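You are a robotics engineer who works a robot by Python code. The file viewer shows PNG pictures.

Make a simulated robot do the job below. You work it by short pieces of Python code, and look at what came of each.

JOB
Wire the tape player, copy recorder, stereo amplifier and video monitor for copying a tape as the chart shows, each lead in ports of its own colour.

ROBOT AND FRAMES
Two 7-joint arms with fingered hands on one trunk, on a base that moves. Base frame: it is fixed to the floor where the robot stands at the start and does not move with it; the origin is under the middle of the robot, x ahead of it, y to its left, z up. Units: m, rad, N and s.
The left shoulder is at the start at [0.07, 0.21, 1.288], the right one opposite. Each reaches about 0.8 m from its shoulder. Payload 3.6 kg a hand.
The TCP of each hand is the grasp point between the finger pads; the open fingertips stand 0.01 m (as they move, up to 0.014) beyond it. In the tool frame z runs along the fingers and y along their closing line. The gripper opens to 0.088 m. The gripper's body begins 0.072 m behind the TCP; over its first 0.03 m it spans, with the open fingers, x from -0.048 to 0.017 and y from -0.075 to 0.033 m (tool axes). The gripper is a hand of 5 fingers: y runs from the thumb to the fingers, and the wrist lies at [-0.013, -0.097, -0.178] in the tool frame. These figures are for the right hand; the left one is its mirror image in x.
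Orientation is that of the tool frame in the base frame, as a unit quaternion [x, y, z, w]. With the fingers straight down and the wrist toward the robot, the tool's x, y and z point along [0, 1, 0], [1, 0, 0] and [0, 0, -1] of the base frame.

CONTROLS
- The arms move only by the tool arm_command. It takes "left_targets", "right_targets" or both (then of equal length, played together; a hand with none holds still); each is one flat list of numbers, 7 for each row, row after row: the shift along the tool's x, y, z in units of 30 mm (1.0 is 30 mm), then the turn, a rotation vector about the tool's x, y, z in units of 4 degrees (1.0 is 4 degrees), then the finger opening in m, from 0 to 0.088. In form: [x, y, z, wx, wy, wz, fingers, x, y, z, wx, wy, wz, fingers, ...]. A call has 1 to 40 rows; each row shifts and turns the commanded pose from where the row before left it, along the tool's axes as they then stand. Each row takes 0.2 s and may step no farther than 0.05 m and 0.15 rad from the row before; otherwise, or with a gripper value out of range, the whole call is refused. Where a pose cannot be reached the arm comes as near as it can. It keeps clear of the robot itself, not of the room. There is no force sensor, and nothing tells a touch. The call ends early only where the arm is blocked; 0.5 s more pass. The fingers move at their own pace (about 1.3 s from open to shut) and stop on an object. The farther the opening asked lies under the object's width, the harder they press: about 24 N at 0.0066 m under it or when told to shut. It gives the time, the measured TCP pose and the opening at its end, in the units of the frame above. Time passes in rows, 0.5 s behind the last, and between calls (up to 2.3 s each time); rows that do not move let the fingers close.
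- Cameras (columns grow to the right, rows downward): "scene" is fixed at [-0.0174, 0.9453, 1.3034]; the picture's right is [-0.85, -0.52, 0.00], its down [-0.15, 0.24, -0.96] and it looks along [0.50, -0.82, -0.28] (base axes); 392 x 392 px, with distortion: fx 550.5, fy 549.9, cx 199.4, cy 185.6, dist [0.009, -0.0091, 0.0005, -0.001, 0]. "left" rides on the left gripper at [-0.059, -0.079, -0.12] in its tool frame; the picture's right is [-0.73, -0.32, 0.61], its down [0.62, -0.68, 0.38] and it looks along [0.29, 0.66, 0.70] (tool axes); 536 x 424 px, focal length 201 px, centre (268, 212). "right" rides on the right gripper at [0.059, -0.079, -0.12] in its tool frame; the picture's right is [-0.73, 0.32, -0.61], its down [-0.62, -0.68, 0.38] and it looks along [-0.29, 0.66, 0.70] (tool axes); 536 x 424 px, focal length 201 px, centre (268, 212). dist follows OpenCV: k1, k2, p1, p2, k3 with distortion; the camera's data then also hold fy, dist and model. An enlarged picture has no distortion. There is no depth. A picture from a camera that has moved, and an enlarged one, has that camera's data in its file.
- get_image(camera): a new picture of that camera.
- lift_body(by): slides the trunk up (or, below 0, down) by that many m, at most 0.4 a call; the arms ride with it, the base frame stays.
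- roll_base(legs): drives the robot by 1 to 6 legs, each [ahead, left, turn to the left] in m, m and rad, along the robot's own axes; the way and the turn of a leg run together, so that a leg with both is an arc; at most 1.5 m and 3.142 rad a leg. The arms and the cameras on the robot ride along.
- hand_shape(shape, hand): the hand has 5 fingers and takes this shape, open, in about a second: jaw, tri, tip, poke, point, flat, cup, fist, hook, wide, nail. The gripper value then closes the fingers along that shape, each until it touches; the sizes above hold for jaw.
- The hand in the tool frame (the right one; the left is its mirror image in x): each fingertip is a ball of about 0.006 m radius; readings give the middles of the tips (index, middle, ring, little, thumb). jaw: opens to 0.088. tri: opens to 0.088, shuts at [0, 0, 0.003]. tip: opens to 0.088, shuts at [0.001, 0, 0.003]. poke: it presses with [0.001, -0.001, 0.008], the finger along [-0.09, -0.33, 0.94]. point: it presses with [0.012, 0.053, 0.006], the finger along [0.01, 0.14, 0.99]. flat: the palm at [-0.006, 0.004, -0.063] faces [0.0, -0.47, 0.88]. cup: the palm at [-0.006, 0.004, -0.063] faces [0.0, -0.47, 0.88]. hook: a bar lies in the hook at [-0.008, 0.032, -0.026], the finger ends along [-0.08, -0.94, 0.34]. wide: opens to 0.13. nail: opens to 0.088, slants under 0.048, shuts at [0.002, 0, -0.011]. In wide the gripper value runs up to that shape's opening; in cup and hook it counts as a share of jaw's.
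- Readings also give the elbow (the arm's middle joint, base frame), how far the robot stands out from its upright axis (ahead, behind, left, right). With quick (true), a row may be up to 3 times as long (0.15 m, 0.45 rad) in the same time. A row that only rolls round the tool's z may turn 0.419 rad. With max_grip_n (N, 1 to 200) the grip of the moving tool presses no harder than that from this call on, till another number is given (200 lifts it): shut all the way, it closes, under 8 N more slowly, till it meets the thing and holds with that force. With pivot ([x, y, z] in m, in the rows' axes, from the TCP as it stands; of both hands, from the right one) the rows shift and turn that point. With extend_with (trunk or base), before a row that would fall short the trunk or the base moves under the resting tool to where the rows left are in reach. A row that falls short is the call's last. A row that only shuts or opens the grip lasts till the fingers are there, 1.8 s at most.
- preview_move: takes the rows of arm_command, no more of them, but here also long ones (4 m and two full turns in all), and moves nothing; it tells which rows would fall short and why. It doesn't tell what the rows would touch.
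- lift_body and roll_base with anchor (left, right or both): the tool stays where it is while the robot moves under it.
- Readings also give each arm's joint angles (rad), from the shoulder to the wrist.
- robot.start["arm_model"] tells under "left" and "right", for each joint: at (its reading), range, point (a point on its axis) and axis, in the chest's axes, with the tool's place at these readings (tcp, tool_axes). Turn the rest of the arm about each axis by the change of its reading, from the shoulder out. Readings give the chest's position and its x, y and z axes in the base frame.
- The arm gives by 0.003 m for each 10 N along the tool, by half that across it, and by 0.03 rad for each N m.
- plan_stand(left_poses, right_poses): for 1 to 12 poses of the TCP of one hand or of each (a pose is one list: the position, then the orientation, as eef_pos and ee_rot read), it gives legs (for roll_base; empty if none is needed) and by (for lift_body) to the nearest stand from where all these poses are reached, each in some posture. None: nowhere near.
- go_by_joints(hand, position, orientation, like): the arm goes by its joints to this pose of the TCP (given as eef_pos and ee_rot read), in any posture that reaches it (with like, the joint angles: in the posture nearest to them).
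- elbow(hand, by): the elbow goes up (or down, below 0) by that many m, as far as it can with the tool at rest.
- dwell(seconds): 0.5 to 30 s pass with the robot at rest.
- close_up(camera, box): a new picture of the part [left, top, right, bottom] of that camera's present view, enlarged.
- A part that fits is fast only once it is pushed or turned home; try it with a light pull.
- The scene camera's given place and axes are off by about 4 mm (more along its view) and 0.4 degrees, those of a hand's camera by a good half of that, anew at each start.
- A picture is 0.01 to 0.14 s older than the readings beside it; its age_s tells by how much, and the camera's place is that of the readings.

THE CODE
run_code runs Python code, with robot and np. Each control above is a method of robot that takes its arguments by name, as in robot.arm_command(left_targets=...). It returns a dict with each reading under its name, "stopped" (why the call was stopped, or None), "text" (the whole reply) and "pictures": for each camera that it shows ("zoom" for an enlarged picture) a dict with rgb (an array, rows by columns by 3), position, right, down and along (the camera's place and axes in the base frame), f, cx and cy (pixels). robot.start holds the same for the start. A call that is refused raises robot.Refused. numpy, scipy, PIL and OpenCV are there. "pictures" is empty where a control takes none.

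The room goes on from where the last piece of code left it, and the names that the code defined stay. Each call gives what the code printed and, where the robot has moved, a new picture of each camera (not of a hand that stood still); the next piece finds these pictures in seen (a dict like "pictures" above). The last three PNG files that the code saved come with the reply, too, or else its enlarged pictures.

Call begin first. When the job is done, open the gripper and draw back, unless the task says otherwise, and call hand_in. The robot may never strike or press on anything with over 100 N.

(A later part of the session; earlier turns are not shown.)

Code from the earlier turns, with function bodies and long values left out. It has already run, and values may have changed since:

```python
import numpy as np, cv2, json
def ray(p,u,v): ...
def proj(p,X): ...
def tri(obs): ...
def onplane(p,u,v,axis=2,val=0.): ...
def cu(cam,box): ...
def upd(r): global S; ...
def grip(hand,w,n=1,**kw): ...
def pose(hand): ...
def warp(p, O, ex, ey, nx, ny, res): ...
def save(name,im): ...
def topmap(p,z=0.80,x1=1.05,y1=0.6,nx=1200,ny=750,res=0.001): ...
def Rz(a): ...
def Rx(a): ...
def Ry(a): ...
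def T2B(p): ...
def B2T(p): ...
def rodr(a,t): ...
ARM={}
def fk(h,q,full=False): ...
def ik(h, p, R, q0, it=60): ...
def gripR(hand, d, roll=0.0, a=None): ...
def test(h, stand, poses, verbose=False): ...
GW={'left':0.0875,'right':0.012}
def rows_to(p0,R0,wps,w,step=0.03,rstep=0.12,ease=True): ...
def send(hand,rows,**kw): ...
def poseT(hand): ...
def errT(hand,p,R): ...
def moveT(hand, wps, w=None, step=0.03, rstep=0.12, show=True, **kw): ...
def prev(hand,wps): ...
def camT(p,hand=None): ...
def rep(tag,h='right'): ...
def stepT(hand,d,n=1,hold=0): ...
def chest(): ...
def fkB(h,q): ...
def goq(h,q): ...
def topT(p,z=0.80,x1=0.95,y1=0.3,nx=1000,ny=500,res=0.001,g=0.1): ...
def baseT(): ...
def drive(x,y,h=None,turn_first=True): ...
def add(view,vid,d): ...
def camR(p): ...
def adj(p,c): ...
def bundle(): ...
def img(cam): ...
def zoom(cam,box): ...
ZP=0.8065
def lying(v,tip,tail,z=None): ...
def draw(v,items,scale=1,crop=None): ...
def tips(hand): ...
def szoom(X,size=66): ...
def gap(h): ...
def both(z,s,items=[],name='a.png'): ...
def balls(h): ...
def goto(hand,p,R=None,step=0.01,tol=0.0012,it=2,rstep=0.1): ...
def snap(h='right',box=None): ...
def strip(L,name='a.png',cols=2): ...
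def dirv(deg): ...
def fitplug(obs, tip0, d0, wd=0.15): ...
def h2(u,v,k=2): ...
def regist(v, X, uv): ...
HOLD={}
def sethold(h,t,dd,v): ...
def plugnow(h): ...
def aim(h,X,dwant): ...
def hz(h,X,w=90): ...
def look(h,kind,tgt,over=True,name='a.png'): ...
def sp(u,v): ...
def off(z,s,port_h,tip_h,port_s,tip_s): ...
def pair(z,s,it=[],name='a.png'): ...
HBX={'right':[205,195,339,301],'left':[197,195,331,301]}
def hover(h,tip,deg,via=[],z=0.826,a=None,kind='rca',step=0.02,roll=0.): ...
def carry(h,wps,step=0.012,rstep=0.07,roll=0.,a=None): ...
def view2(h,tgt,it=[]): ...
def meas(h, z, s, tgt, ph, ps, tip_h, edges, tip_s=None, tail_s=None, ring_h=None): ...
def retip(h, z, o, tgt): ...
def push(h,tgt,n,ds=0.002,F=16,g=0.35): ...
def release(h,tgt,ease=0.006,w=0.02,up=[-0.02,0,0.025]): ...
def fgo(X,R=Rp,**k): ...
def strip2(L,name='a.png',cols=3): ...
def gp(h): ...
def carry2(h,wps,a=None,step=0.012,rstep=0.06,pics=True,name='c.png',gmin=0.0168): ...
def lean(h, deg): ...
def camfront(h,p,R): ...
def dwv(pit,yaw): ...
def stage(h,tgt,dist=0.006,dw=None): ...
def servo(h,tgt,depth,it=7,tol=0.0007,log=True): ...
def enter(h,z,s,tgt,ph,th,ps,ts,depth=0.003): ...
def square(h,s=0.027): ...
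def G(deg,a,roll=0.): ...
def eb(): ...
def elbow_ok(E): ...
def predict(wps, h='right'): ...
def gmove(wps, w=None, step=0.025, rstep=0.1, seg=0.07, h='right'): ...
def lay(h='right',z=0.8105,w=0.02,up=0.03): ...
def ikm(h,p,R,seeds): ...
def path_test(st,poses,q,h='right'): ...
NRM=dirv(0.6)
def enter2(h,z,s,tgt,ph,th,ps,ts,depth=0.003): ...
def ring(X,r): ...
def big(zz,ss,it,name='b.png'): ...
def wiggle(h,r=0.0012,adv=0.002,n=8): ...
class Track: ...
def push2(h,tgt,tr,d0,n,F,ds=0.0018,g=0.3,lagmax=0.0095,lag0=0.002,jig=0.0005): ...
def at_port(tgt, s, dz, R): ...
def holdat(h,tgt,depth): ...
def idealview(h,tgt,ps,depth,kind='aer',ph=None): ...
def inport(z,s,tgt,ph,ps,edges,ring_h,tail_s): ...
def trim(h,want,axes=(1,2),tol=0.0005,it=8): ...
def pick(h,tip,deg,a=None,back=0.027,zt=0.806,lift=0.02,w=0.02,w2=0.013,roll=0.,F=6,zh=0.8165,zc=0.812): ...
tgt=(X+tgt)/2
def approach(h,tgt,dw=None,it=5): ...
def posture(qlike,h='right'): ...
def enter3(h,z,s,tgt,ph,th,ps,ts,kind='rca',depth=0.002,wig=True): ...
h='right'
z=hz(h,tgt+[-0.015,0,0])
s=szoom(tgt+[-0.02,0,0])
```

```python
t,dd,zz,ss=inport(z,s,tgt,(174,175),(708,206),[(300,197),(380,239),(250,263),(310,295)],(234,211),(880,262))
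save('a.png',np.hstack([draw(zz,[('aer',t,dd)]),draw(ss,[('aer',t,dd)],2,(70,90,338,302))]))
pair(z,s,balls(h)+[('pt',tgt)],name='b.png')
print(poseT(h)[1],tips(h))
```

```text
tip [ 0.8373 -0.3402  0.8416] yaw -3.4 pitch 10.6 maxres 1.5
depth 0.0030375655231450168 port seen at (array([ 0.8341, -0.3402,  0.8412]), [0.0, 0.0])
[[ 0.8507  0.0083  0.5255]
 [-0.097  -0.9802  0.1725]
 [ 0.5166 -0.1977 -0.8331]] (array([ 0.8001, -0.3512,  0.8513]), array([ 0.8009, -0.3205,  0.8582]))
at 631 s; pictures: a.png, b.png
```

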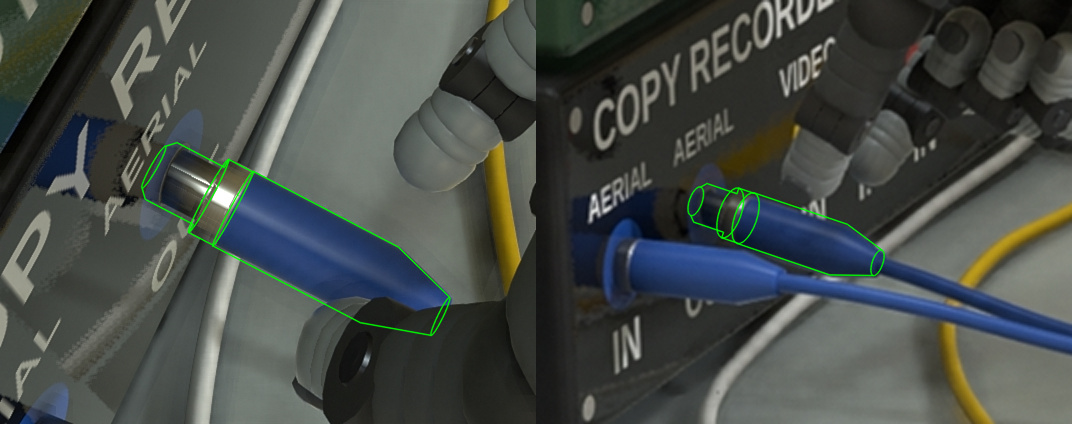

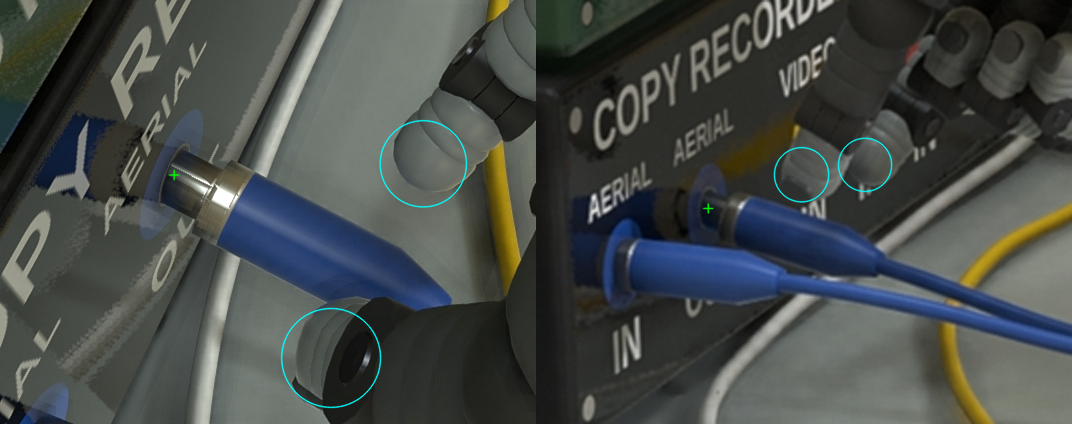

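```python
R=G(0,32,0.1)
gpt=t-dd*0.028
p=gpt+[0,0,-0.0005]-R@np.array([0.0,0,0.003])
print(p,camfront(h,p,R))
moveT(h,[(p+[0,0,0.016],R)],step=0.008,rstep=0.06,show=False)
goto(h,p,R,step=0.005)
trim(h,p)
z=hz(h,tgt+[-0.015,0,0]);s=szoom(tgt+[-0.02,0,0]);pair(z,s,balls(h)+[('aer',t,dd)],name='a.png');pair(z,s,name='b.png');print(tips(h),gpt)
```

```text
[ 0.8083 -0.3388  0.8385] 0.8107952472320221
right at [ 0.8077 -0.3385  0.8393] err [-0.5  0.3  0.8] [ 0.   0.2 -0.1] [-0.229, 0.307, 0.478, 1.518, -0.276, -1.031, 1.986]
trim [-0.5  0.6  0.2] 2
(array([ 0.8088, -0.3532,  0.8342]), array([ 0.81 , -0.322,  0.838])) [ 0.8099 -0.3385  0.8364]
at 634 s; pictures: scene, right, a.png, b.png
```

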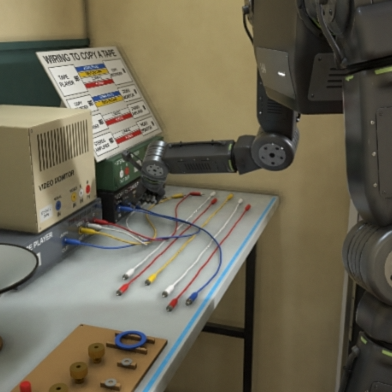

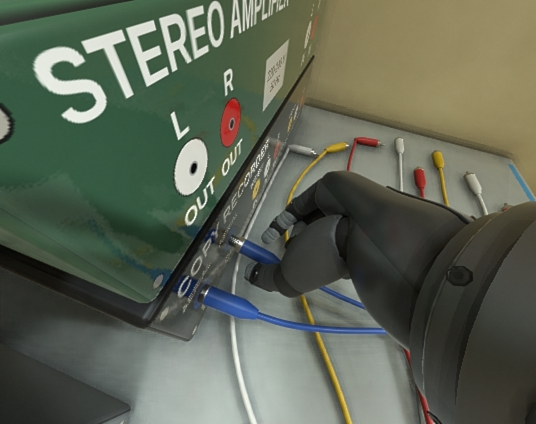

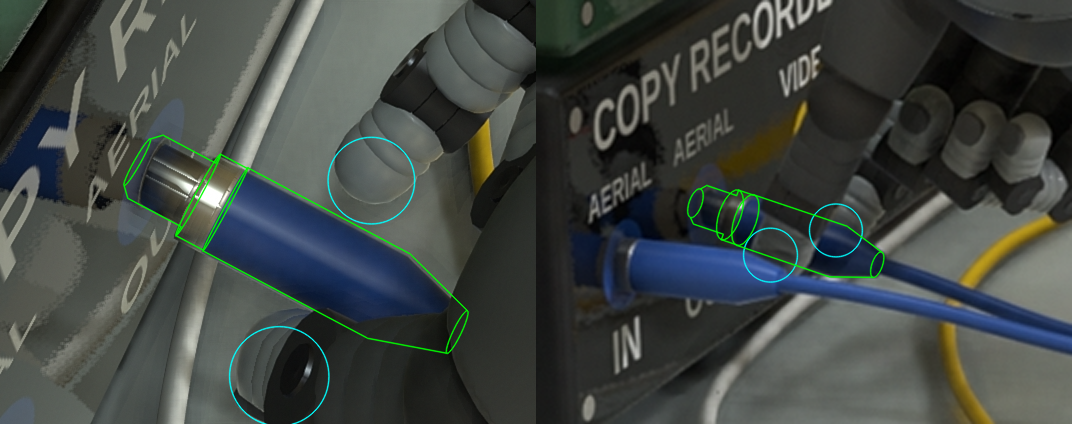

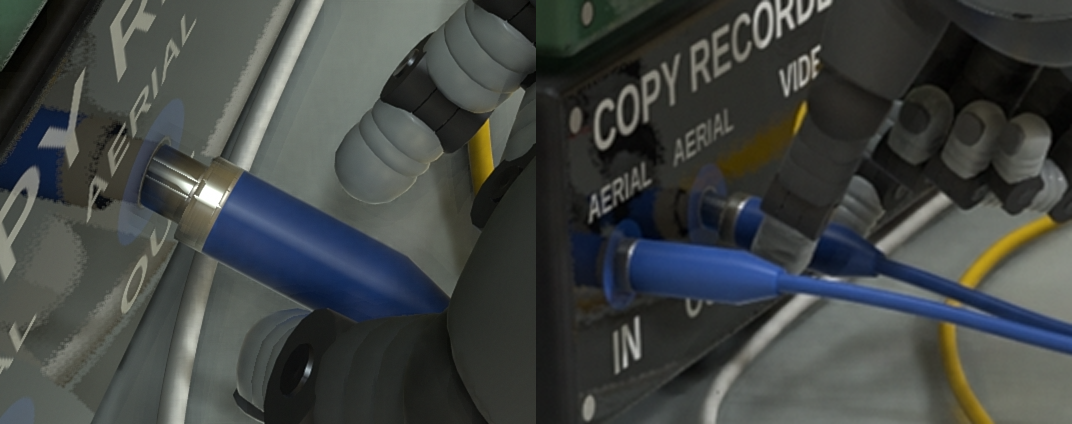

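```python
stepT(h,[0,-0.0005,-0.0005],n=1,hold=1)
GW[h]=0.013;grip(h,0.013,max_grip_n=6);print(gap(h))
GW[h]=0;grip(h,0.0,max_grip_n=6);upd(robot.dwell(seconds=0.6));print(gap(h),poseT(h)[0],tips(h))
p,R=poseT(h);HOLD[h]=(R.T@(t-p),R.T@dd)
stepT(h,[0,-0.0012,0.0045],n=3,hold=2);print(gap(h),poseT(h)[0],tips(h))
z,s=idealview(h,tgt,(708,207),0.003,'aer');pair(z,s,name='b.png')
```

```text
gap 27.5 open 11.2 idx [ 0.7 13.2  4. ] th [ -0.3 -14.3   3.3]
gap 19.4 open 3.2 idx [1.2 9.7 4.7] th [-0.1 -9.6  2.9] [ 0.809  -0.34    0.8379] (array([ 0.8125, -0.3493,  0.8336]), array([ 0.8105, -0.3302,  0.8364]))
gap 20.0 open 3.2 idx [1.2 9.7 4.7] th [ -1.1 -10.    2. ] [ 0.809  -0.3419  0.8425] (array([ 0.8125, -0.3512,  0.8382]), array([ 0.8091, -0.3317,  0.8412]))
gap 20.0 open 3.2 idx [1.2 9.7 4.7] th [ -1.1 -10.    2. ] [ 0.809  -0.3419  0.8425]
at 639 s; pictures: scene, right, a.png, b.png
```

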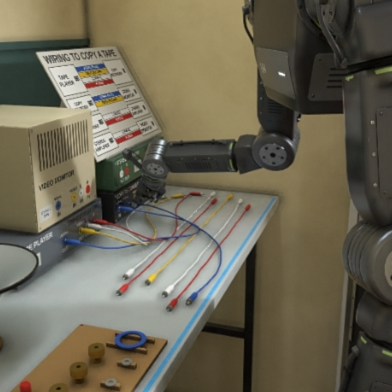

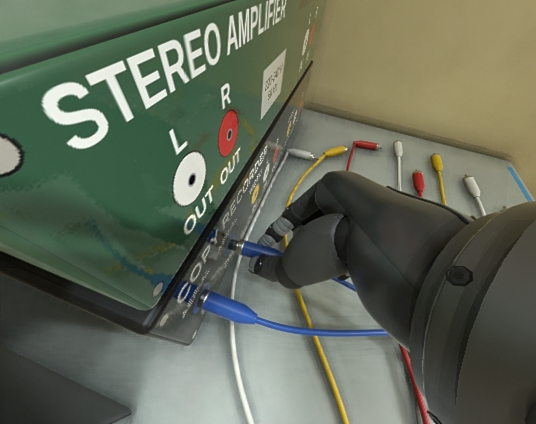

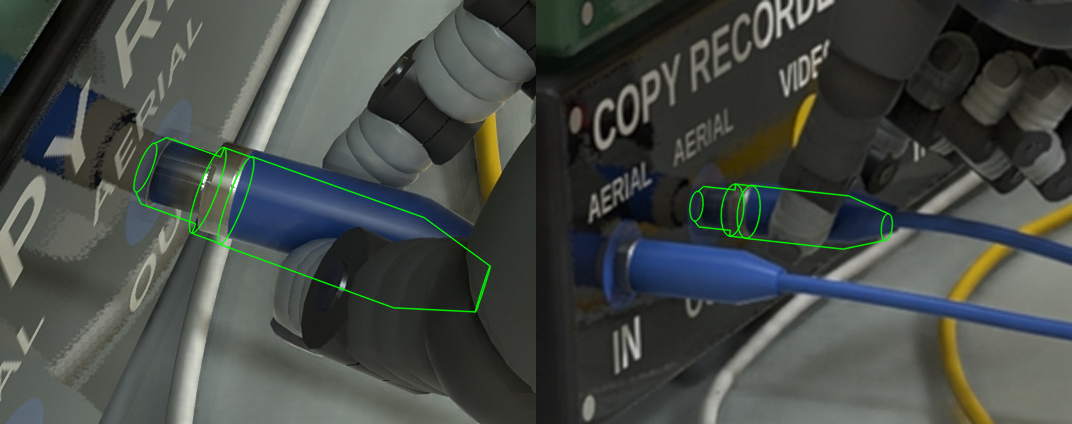

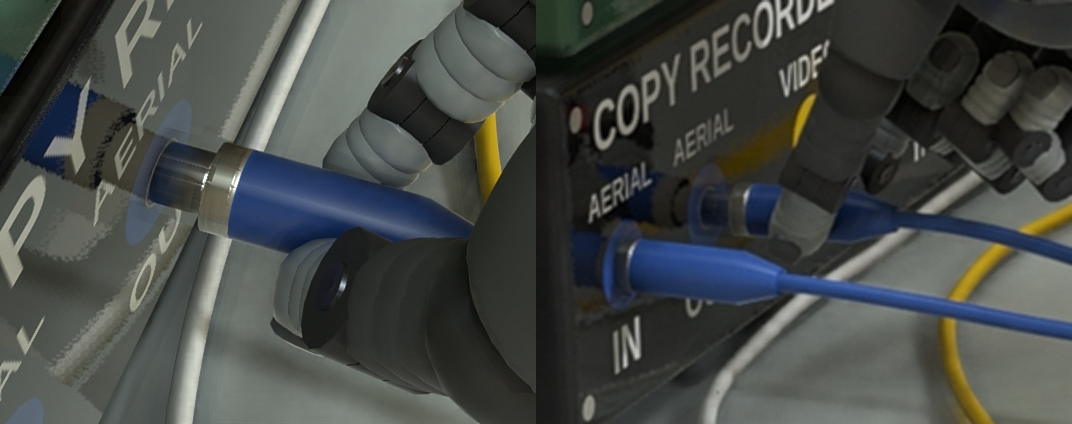

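```python
holdat(h,tgt,0.003)
HOLD[h]=(HOLD[h][0]+poseT(h)[1].T@np.array([0,-0.0013,0.0007]),HOLD[h][1])
stepT(h,[0,0.0013,-0.0007],n=1,hold=1);print(np.round((tgt-plugnow(h)[0])*1000,1))
push(h,tgt,3,ds=0.002,F=16)
z,s=idealview(h,tgt,(708,207),0.006,'aer');pair(z,s,name='b.png')
```

```text
[-1.8 -1.   1.4]
 off [-1.8 -1.  -1.6] gap 17.4 
 off [-3.1 -0.1  0.2] gap 17.4 
 off [-4.4  1.  -1.3] gap 18.2 
gap 18.2 open 3.1 idx [1.2 9.7 4.7] th [-1.6 -8.1  2.1] [ 0.8104 -0.3416  0.8432]
at 642 s; pictures: scene, right, a.png, b.png
```

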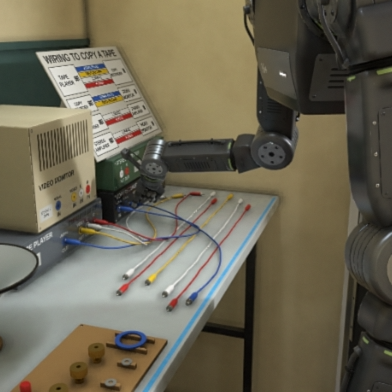

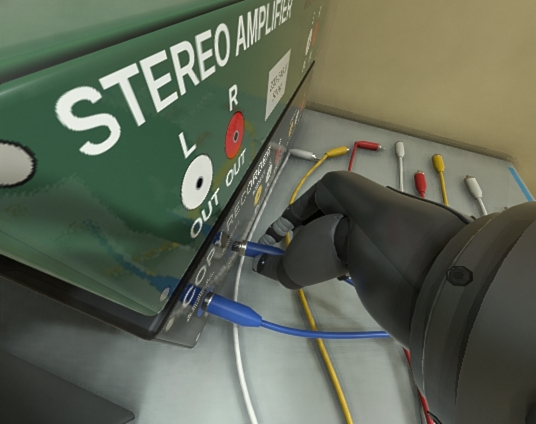

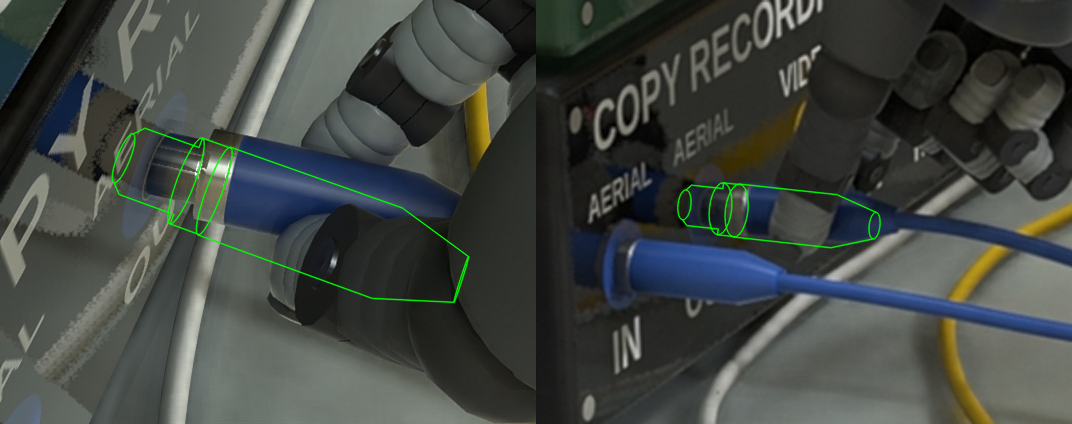

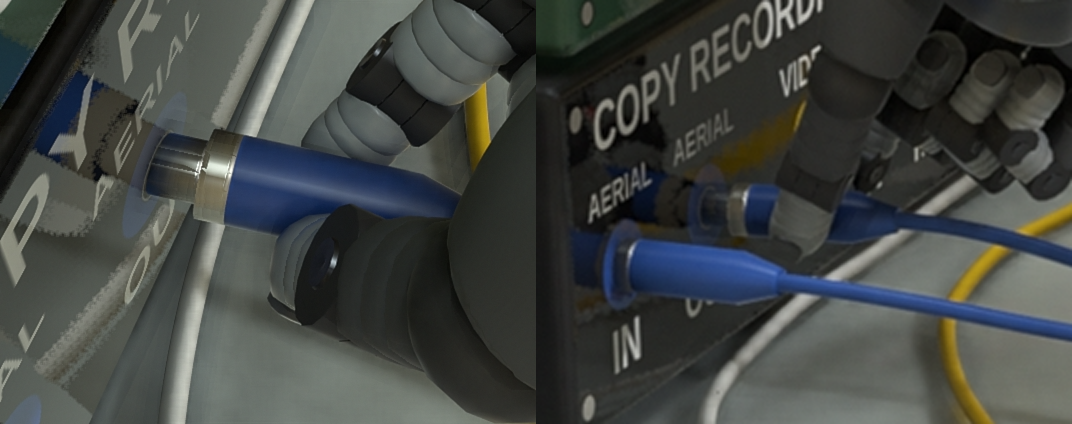

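```python
stepT(h,[-0.0025,0.0028,-0.0008],n=2,hold=2);print(np.round((tgt-plugnow(h)[0])*1000,1),gap(h))
z,s=idealview(h,tgt,(708,207),0.003,'aer');pair(z,s,name='b.png')
```

```text
[-3.3 -1.6  0.9] gap 17.9 open 2.8 idx [1.2 9.7 4.7] th [ 0.1 -8.   2.3]
gap 17.9 open 2.8 idx [1.2 9.7 4.7] th [ 0.1 -8.   2.3] [ 0.8093 -0.339   0.8409]
at 643 s; pictures: scene, a.png, b.png
```

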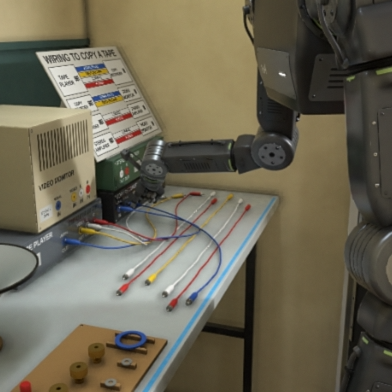

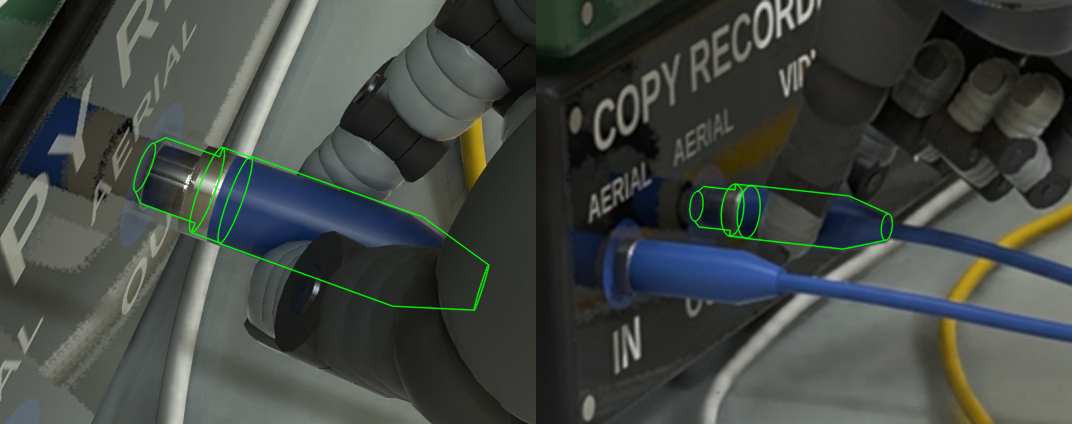

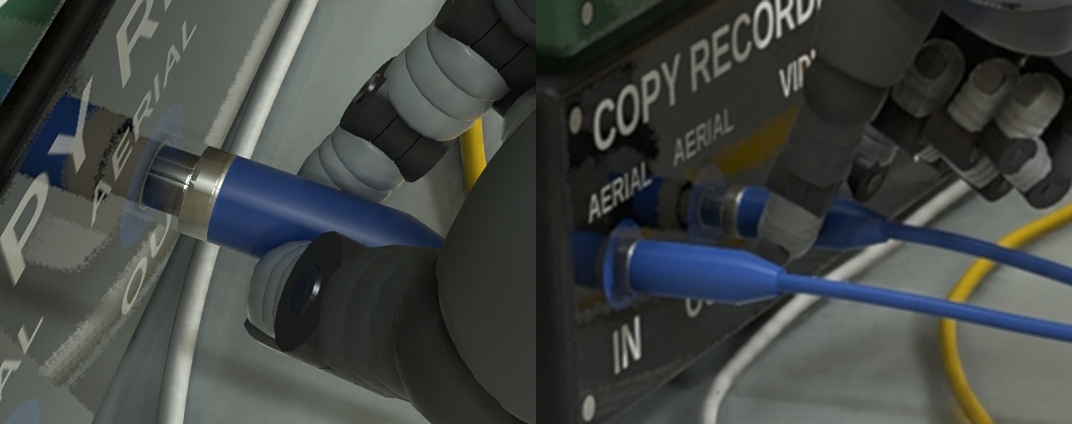

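```python
holdat(h,tgt,0.0045)
HOLD[h]=(HOLD[h][0]+poseT(h)[1].T@np.array([0,-0.0002,-0.0004]),HOLD[h][1])
push(h,tgt,3,ds=0.002,F=None)
z,s=idealview(h,tgt,(708,207),0.008,'aer');pair(z,s,name='b.png')
```

```text
off [-4.9  0.1  0.7] gap 17.9 
 off [-6.8 -0.1  0.3] gap 17.9 
 off [-7.8 -0.4  0.4] gap 17.6 
gap 17.6 open 2.8 idx [0.3 9.3 4.9] th [-0.3 -8.1  2.1] [ 0.8126 -0.3385  0.841 ]
at 645 s; pictures: scene, a.png, b.png
```

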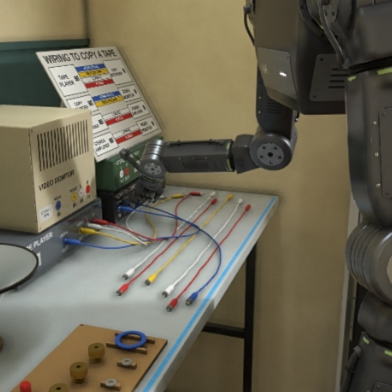

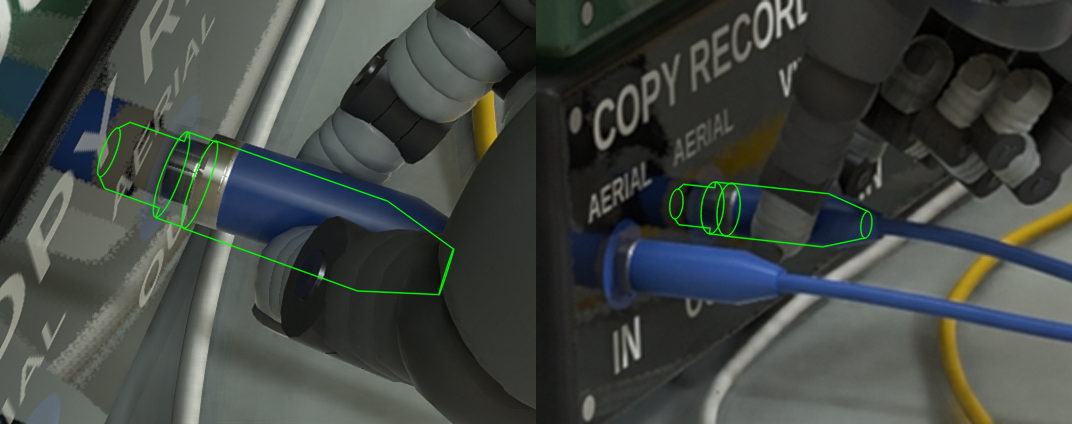

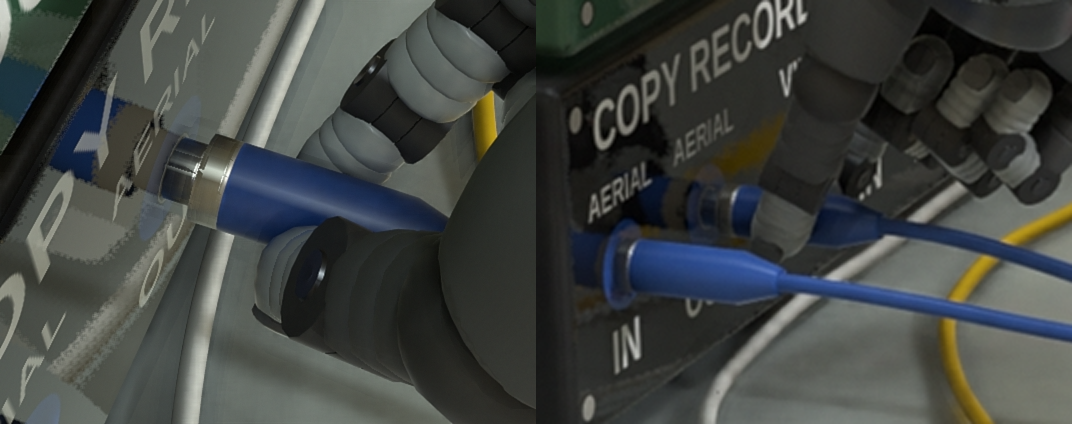

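```python
grip(h,0.0,max_grip_n=20)
for i in range(2):
    stepT(h,[0.0015,0.0006,0.0],n=1,hold=1);print(np.round((tgt-plugnow(h)[0])*1000,1),gap(h))
z,s=idealview(h,tgt,(708,207),0.009,'aer');pair(z,s,name='b.png')
```

```text
[-8.3 -0.7  0.1] gap 17.3 open 3.0 idx [-0.1 10.1  4.3] th [-1.  -7.1  2.3]
[-11.1  -1.8  -0.9] gap 17.5 open 3.0 idx [-0.1 10.1  4.3] th [-0.8 -7.3  2.4]
gap 17.5 open 3.0 idx [-0.1 10.1  4.3] th [-0.8 -7.3  2.4] [ 0.8159 -0.337   0.8424]
at 646 s; pictures: scene, right, a.png, b.png
```

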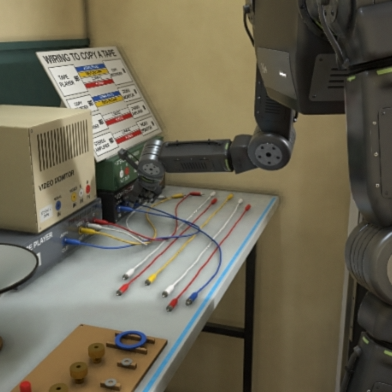

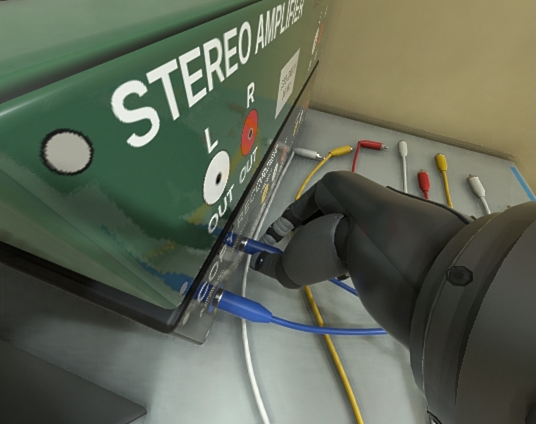

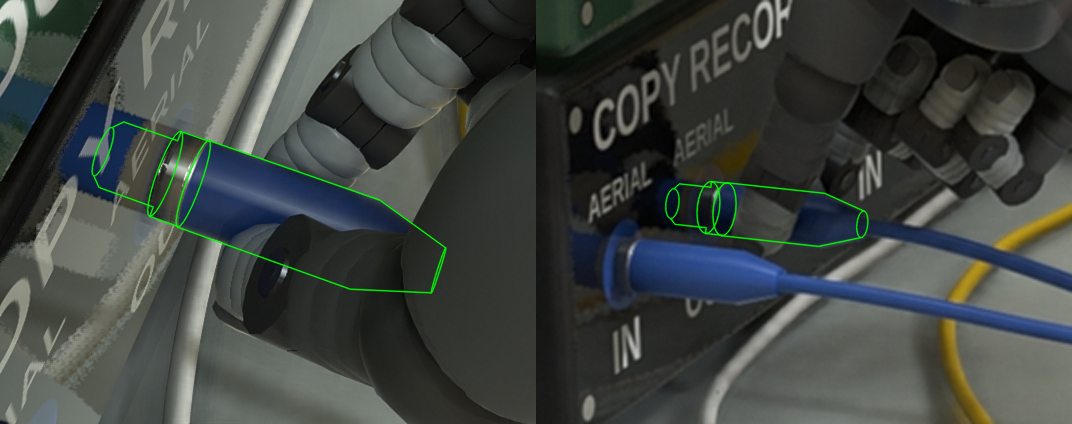

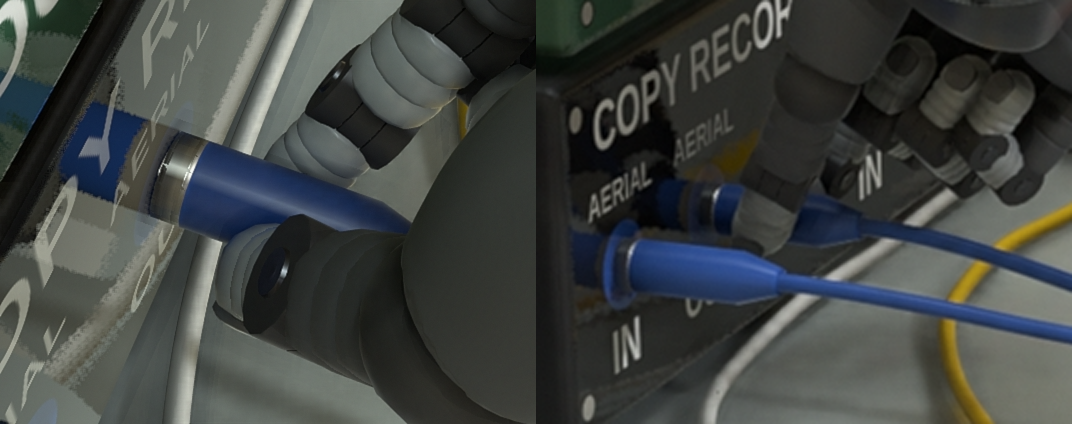

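```python
stepT(h,[0.0015,-0.0003,-0.0003],n=1,hold=2);print(np.round((tgt-plugnow(h)[0])*1000,1),gap(h))
grip(h,0.0,max_grip_n=10)
z,s=release(h,tgt,ease=0.009,w=0.02,up=[-0.025,0,0.03])
ss=regist(s,tgt,sp(708,207));pair(z,ss,[('aer',tgt+NRM*0.009,NRM)])
```

```text
[-11.6  -1.6  -0.9] gap 17.3 open 3.0 idx [-0.1 10.1  4.3] th [-0.6 -7.1  2.2]
eased [-9.1 -2.1 -0.3]
at 651 s; pictures: scene, right, b.png, a.png
```

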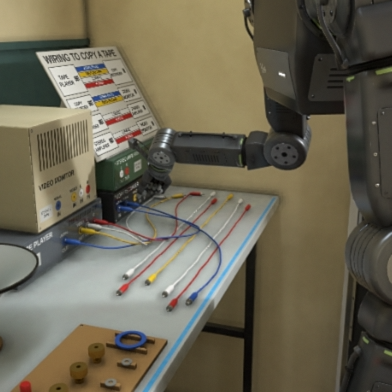

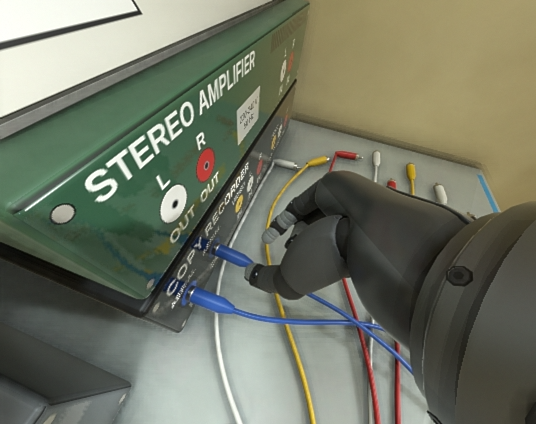

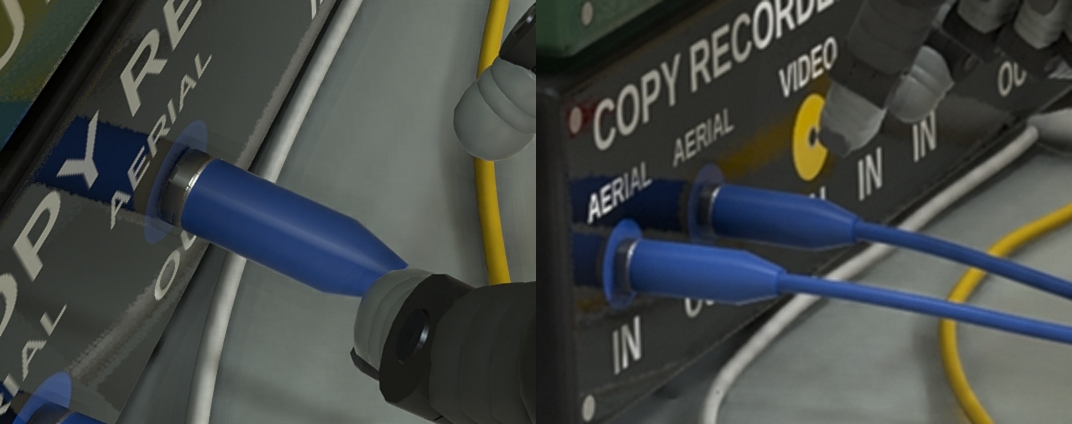

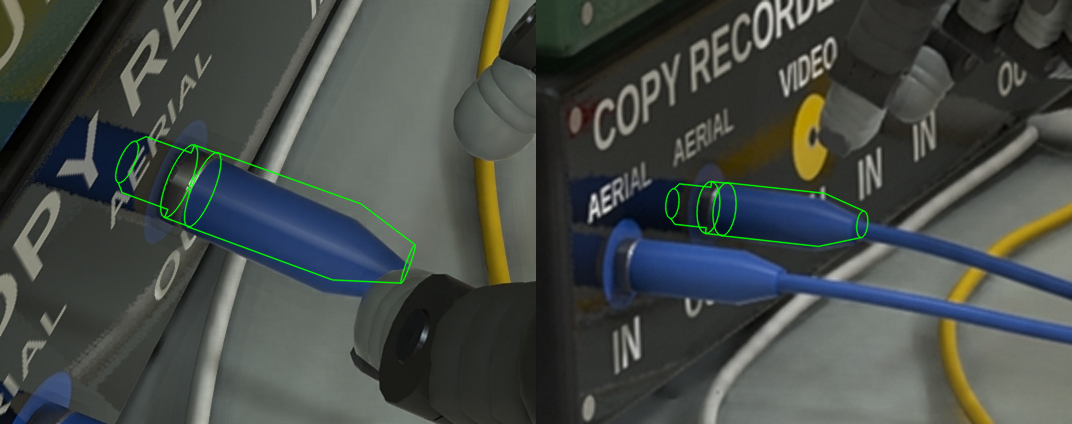

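```python
gmove([([0.72,-0.38,0.90],G(0,25)),([0.70,-0.50,0.89],G(10,15))],w=0.02)
upd(robot.dwell(seconds=0.5))
v=img(h);save('a.png',topT(v,z=0.803,x1=0.88,y1=-0.15,nx=1060,ny=840,res=0.0005,g=0.05))
sv=zoom('scene',[50,160,290,320]);save('b.png',topT(sv,z=0.803,x1=0.90,y1=0.2,nx=900,ny=450,res=0.001))
```

```text
at [ 0.699  -0.5005  0.8919] [-1.  -0.5  1.9] [ 0.2 -0.  -0. ] elbow [ 0.3477 -0.3459  1.1297] [-0.707, 0.534, 0.754, 1.616, 0.206, -1.018, 1.557]
at 656 s; pictures: scene, right, a.png, b.png
```

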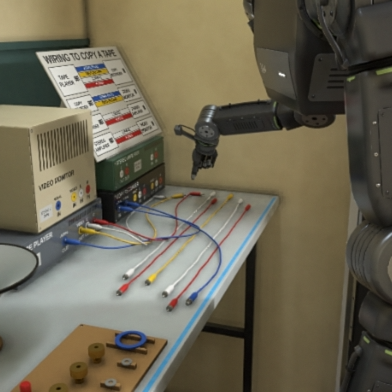

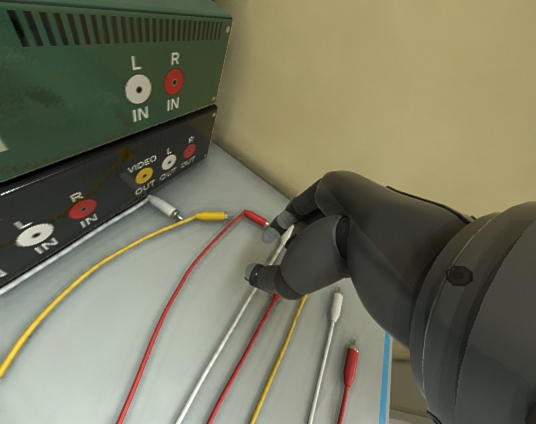

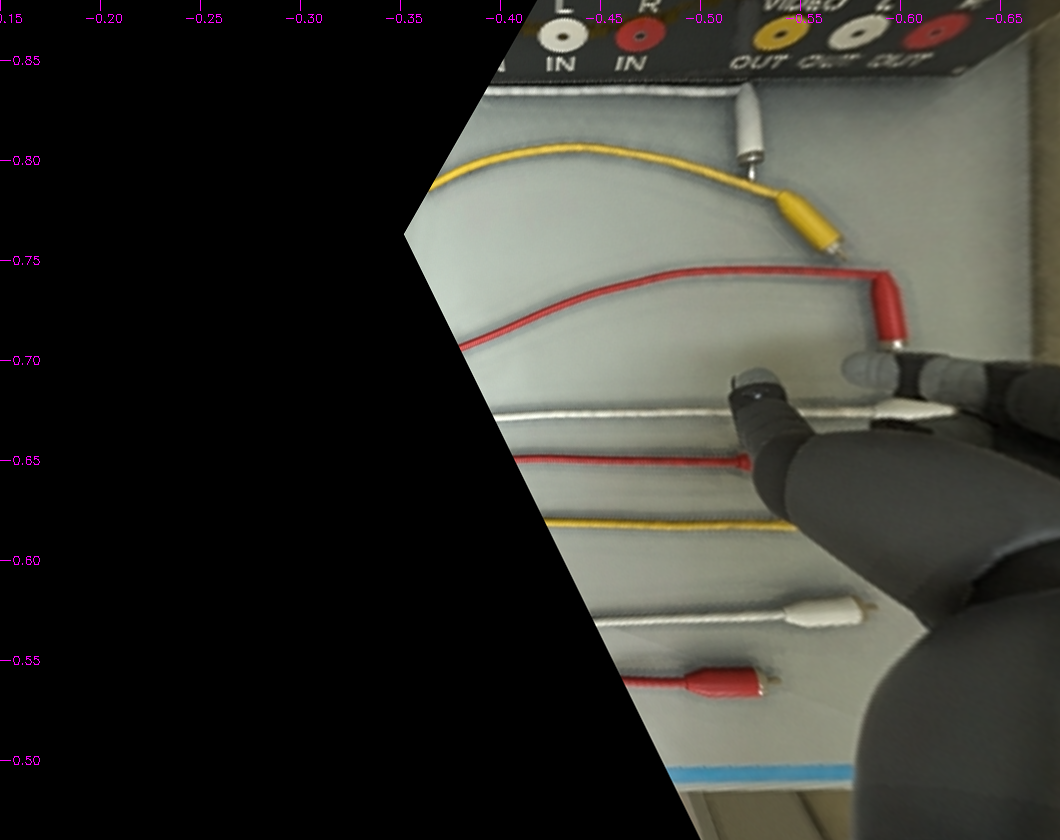

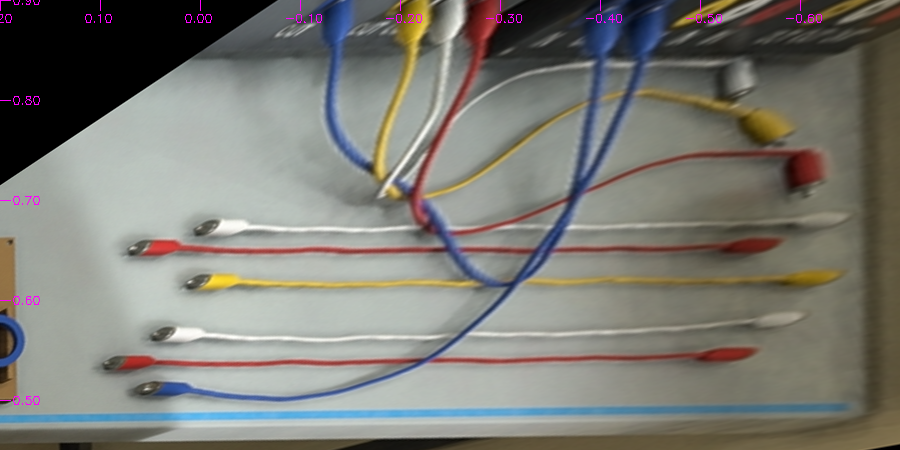

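```python
print(ARM['right']['rng'])
for tl in (0,10,20):
    wps=[([0.767,-0.555,0.83],G(45,12)),([0.74,-0.53,0.83],G(90,tl)),([0.715,-0.50,0.83],G(120,tl)),([0.715,-0.49,0.83],G(140,tl)),([0.715,-0.49,0.81],G(160,tl))]
    print('tilt',tl);predict(wps);prev(h,wps)
for hd in (-30,-45,-60):
    wps=[([0.715,-0.49,0.83],G(hd,27)),([0.715,-0.49,0.81],G(hd,27))];predict(wps);prev(h,wps)
```

```text
[[-1.1519  2.9671]
 [-0.4014  2.5656]
 [-2.5656  2.5656]
 [ 0.0349  2.5133]
 [-2.8623  2.8623]
 [-1.4137  1.4137]
 [-3.002   3.002 ]]
tilt 0
  pred [ 0.767 -0.555  0.83 ] q [-0.44  1.    0.09  0.72  1.53 -0.25  0.29] err 0.000 elbow [ 0.48 -0.38  1.18] 
  pred [ 0.74 -0.53  0.83] q [-0.44  0.87  0.48  0.69  1.85 -0.63 -1.11] err 0.000 elbow [ 0.46 -0.37  1.16] 
  pred [ 0.715 -0.5    0.83 ] q [-0.35  0.89  0.5   0.53  1.91 -1.01 -1.69] err 0.000 elbow [ 0.48 -0.37  1.16] 
  pred [ 0.715 -0.49   0.83 ] q [ 0.07  0.99  0.26  0.03  1.83 -1.31 -2.16] err 0.015 elbow [ 0.55 -0.34  1.18] 
  pred [ 0.715 -0.49   0.81 ] q [ 0.13  0.98  0.07  0.03  1.86 -1.41 -2.36] err 0.046 elbow [ 0.56 -0.34  1.18] 
right hand would fall short: row 10, 11, 12 (row 10: the arm is stretched; short by 0.002 m and 0.122 rad; the last pose is in reach with the trunk moved by -0.1 m; with extend_with the robot looks for a place from which the rows are in reach)
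right fingertips at the last pose, as now bent (base frame): [[0.805, -0.306, 0.805], [0.81, -0.326, 0.848], [0.823, -0.33, 0.854], [0.832, -0.332, 0.861], [0.801, -0.339, 0.807]]
tilt 10
  pred [ 0.767 -0.555  0.83 ] q [-0.44  1.    0.09  0.72  1.53 -0.25  0.29] err 0.000 elbow [ 0.48 -0.38  1.18] 
  pred [ 0.74 -0.53  0.83] q [-0.18  0.92  0.47  0.3   1.94 -0.9  -1.32] err 0.009 elbow [ 0.51 -0.36  1.16] 
  pred [ 0.715 -0.5    0.83 ] q [-0.23  0.97  0.27  0.33  2.1  -1.19 -1.67] err 0.026 elbow [ 0.51 -0.36  1.17] 
  pred [ 0.715 -0.49   0.83 ] q [-0.16  1.01  0.09  0.33  2.12 -1.34 -1.85] err 0.045 elbow [ 0.52 -0.36  1.18] 
  pred [ 0.715 -0.49   0.81 ] q [-0.06  1.01 -0.07  0.33  2.05 -1.37 -2.04] err 0.067 elbow [ 0.54 -0.35  1.17] 
right hand would fall short: row 6, 7, 8, 9, 10, 11, 12 (row 6: the arm is stretched; short by 0.002 m and 0.07 rad; no clear posture reaches the last pose from here; it does with the base -0.071 m ahead and -0.071 to the left and the trunk moved by -0.15; with extend_with the robot looks for a place from which the rows are in reach)
right fingertips at the last pose, as now bent (base frame): [[0.805, -0.306, 0.806], [0.816, -0.326, 0.847], [0.831, -0.331, 0.85], [0.84, -0.333, 0.855], [0.8, -0.338, 0.807]]
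tilt 20
  pred [ 0.767 -0.555  0.83 ] q [-0.44  1.    0.09  0.72  1.53 -0.25  0.29] err 0.000 elbow [ 0.48 -0.38  1.18] 
  pred [ 0.74 -0.53  0.83] q [-0.33  0.92  0.45  0.43  2.12 -1.   -1.19] err 0.041 elbow [ 0.48 -0.37  1.16] 
  pred [ 0.715 -0.5    0.83 ] q [-0.32  1.    0.17  0.43  2.28 -1.27 -1.5 ] err 0.059 elbow [ 0.5  -0.37  1.18] 
  pred [ 0.715 -0.49   0.83 ] q [-0.2   1.05 -0.06  0.43  2.26 -1.33 -1.67] err 0.069 elbow [ 0.52 -0.37  1.18] 
  pred [ 0.715 -0.49   0.81 ] q [-0.06  1.05 -0.22  0.43  2.14 -1.35 -1.84] err 0.095 elbow [ 0.54 -0.36  1.18] 
right hand would fall short: row 5, 6, 7, 8, 9, 10, 11, 12 (row 5: the arm is stretched; short by 0.006 m and 0.122 rad; no clear posture reaches the last pose from here; it does with the base 0.0 m ahead and -0.1 to the left and the trunk moved by -0.15; with extend_with the robot looks for a place from which the rows are in reach)
right fingertips at the last pose, as now bent (base frame): [[0.804, -0.306, 0.806], [0.823, -0.327, 0.844], [0.838, -0.332, 0.845], [0.848, -0.334, 0.847], [0.8, -0.338, 0.807]]
  pred [ 0.715 -0.49   0.83 ] q [-0.25  0.37  0.7   1.31 -0.34 -1.21  2.18] err 0.000 elbow [ 0.42 -0.26  1.06] 
  pred [ 0.715 -0.49   0.81 ] q [-0.22  0.38  0.68  1.22 -0.37 -1.15  2.22] err 0.000 elbow [ 0.43 -0.26  1.06] 
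every row is in reach
right fingertips at the last pose, as now bent (base frame): [[0.8, -0.337, 0.806], [0.781, -0.311, 0.841], [0.767, -0.304, 0.84], [0.757, -0.3, 0.841], [0.809, -0.306, 0.807]]
  pred [ 0.715 -0.49   0.83 ] q [-0.12  0.4   0.7   1.19 -0.41 -1.38  2.34] err 0.000 elbow [ 0.46 -0.25  1.06] 
  pred [ 0.715 -0.49   0.81 ] q [-0.09  0.41  0.68  1.09 -0.42 -1.31  2.39] err 0.000 elbow [ 0.46 -0.25  1.06] 
every row is in reach
right fingertips at the last pose, as now bent (base frame): [[0.796, -0.336, 0.806], [0.784, -0.306, 0.841], [0.773, -0.295, 0.84], [0.765, -0.289, 0.841], [0.813, -0.308, 0.807]]
  pred [ 0.715 -0.49   0.83 ] q [ 0.08  0.4   0.81  1.02 -0.57 -1.41  2.45] err 0.019 elbow [ 0.5  -0.23  1.07] 
  pred [ 0.715 -0.49   0.81 ] q [ 0.12  0.41  0.81  0.9  -0.6  -1.39  2.49] err 0.000 elbow [ 0.51 -0.23  1.07] 
every row is in reach
right fingertips at the last pose, as now bent (base frame): [[0.793, -0.334, 0.806], [0.789, -0.302, 0.841], [0.781, -0.288, 0.84], [0.774, -0.28, 0.841], [0.817, -0.311, 0.807]]
at 656 s; pictures: scene
```

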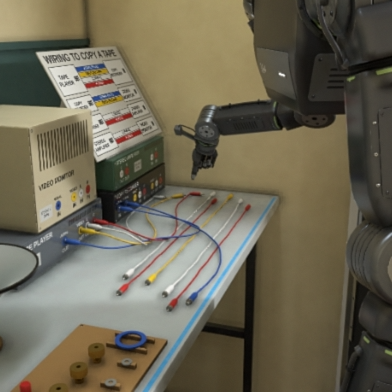

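```python
r=upd(robot.lift_body(by=-0.07,anchor='right'));print(r['stopped'],chest()[0],poseT(h)[0]);eb()
for tl in (-10,):
    wps=[([0.767,-0.555,0.83],G(45,3)),([0.767,-0.555,0.805],G(45,3)),([0.74,-0.53,0.83],G(90,0)),([0.715,-0.50,0.83],G(120,tl/2)),([0.715,-0.49,0.83],G(140,tl)),([0.715,-0.49,0.81],G(160,tl))]
    print('tilt',tl);predict(wps);prev(h,wps)
```

```text
None [0.24   0.0844 1.2704] [ 0.6976 -0.4999  0.8894]
elbow [ 0.337  -0.3656  1.0879] [-0.817, 0.567, 0.888, 1.801, 0.318, -1.176, 1.532]
tilt -10
  pred [ 0.767 -0.555  0.83 ] q [-0.73  0.97  0.54  1.14  0.8  -0.6   0.84] err 0.000 elbow [ 0.44 -0.4   1.13] 
  pred [ 0.767 -0.555  0.805] q [-0.63  0.96  0.44  1.04  0.79 -0.54  0.81] err 0.000 elbow [ 0.45 -0.39  1.12] 
  pred [ 0.74 -0.53  0.83] q [-0.82  0.93  0.64  1.06  1.79 -0.59 -0.76] err 0.000 elbow [ 0.42 -0.41  1.14] 
  pred [ 0.715 -0.5    0.83 ] q [-0.8   0.85  0.74  1.09  1.88 -0.86 -1.38] err 0.000 elbow [ 0.4  -0.4   1.13] 
  pred [ 0.715 -0.49   0.83 ] q [-0.73  0.87  0.73  1.01  1.91 -1.04 -1.76] err 0.000 elbow [ 0.42 -0.4   1.12] 
  pred [ 0.715 -0.49   0.81 ] q [-0.4   0.98  0.5   0.59  1.91 -1.33 -2.23] err 0.000 elbow [ 0.48 -0.38  1.11] 
every row is in reach
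right fingertips at the last pose, as now bent (base frame): [[0.808, -0.306, 0.808], [0.805, -0.325, 0.852], [0.817, -0.329, 0.86], [0.825, -0.331, 0.868], [0.803, -0.339, 0.81]]
at 658 s; pictures: scene, left
```

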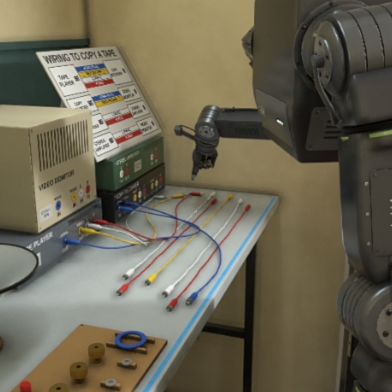

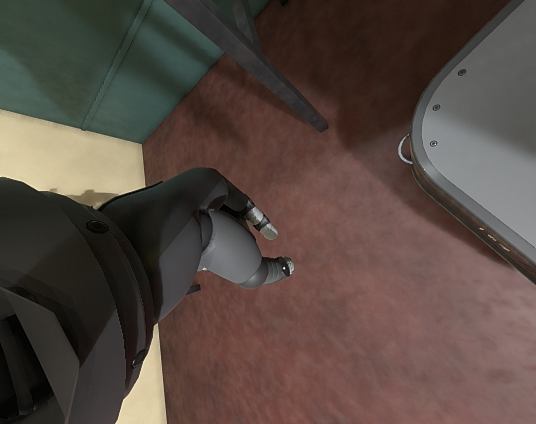

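```python
a,b,d=lying(v,(226,216),(196,216))
R=G(45,3)
gmove([([0.755,-0.545,0.86],G(30,8)),([0.767,-0.555,0.828],R)],w=0.022)
upd(robot.dwell(seconds=0.5))
z=zoom(h,HBX[h]);s=szoom(np.array([0.767,-0.555,0.81]));pair(z,s,[('rca',np.array([0.7505,-0.571,ZP]),dirv(-135))]+balls(h));print(HBX)
```

```text
tip [ 0.7551 -0.5641  0.8065] tail [ 0.7807 -0.538   0.8065] len 0.0366 dir deg -134.5
at [ 0.7674 -0.5537  0.8278] [ 0.4  1.3 -0.2] [-0.4 -0.  -0.3] elbow [ 0.4358 -0.4001  1.1295] [-0.721, 0.944, 0.571, 1.155, 0.761, -0.625, 0.827]
{'right': [205, 195, 339, 301], 'left': [197, 195, 331, 301]}
at 662 s; pictures: scene, right, a.png
```

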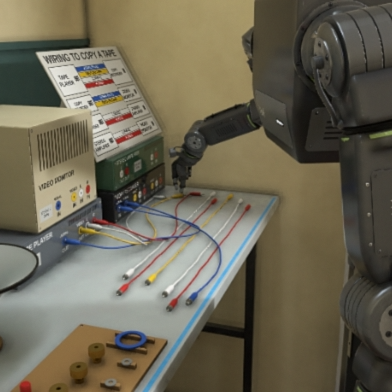

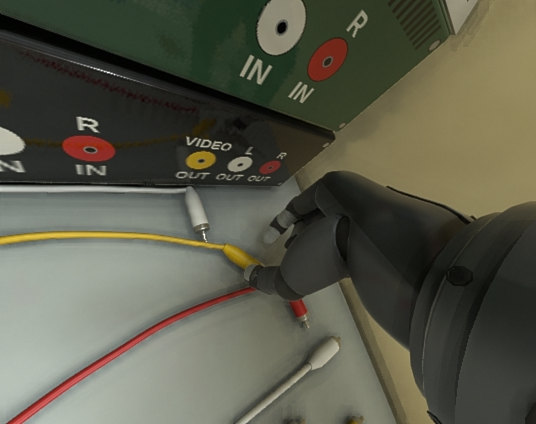

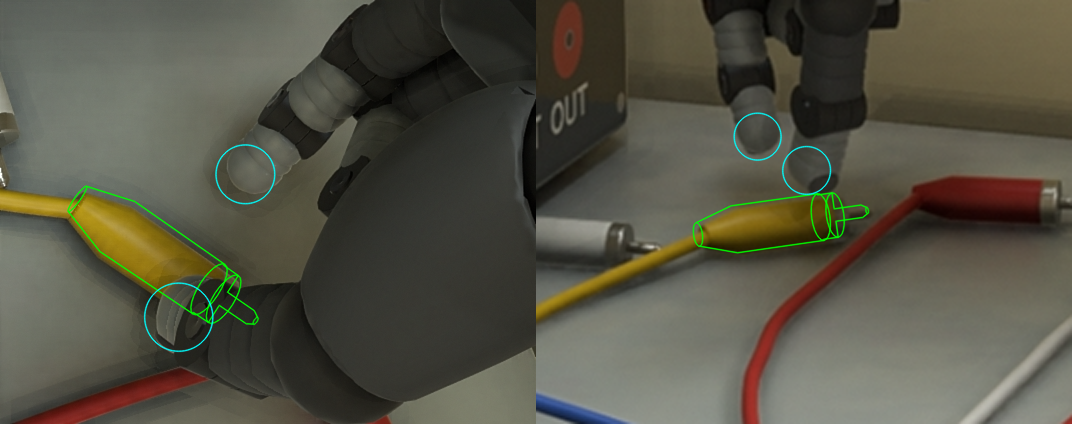

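```python
z,s=pick(h,(0.7498,-0.5703),45,a=np.radians(3),back=-0.026,zt=0.805,w=0.02,w2=0.015,F=6,lift=0.014)
```

```text
right at [ 0.7695 -0.5524  0.8156] err [ 1.4 -0.5 -0.9] [0.1 0.3 0.2] [-0.668, 0.946, 0.517, 1.103, 0.782, -0.597, 0.798]
near [ 0.7695 -0.5522  0.8136] gap 25.4 open 14.8 idx [ 0.3 12.5  3.4] th [ -0.9 -12.9   2.7]
down [ 0.7702 -0.5529  0.8106] gap 27.6 open 15.4 idx [-0.4 13.2  2.7] th [  0.3 -14.4   1.8] balls [0.8079 0.8088]
shut [ 0.7719 -0.5535  0.8091] gap 18.4 open 6.5 idx [ 0.8 11.2  3. ] th [ 0.3 -7.2  1.9] balls [0.8062 0.8072]
up [ 0.7705 -0.5516  0.824 ] gap 19.4 open 6.4 idx [ 0.8 11.2  3. ] th [-0.1 -8.2  3.4]
at 670 s; pictures: scene, right, b.png
```

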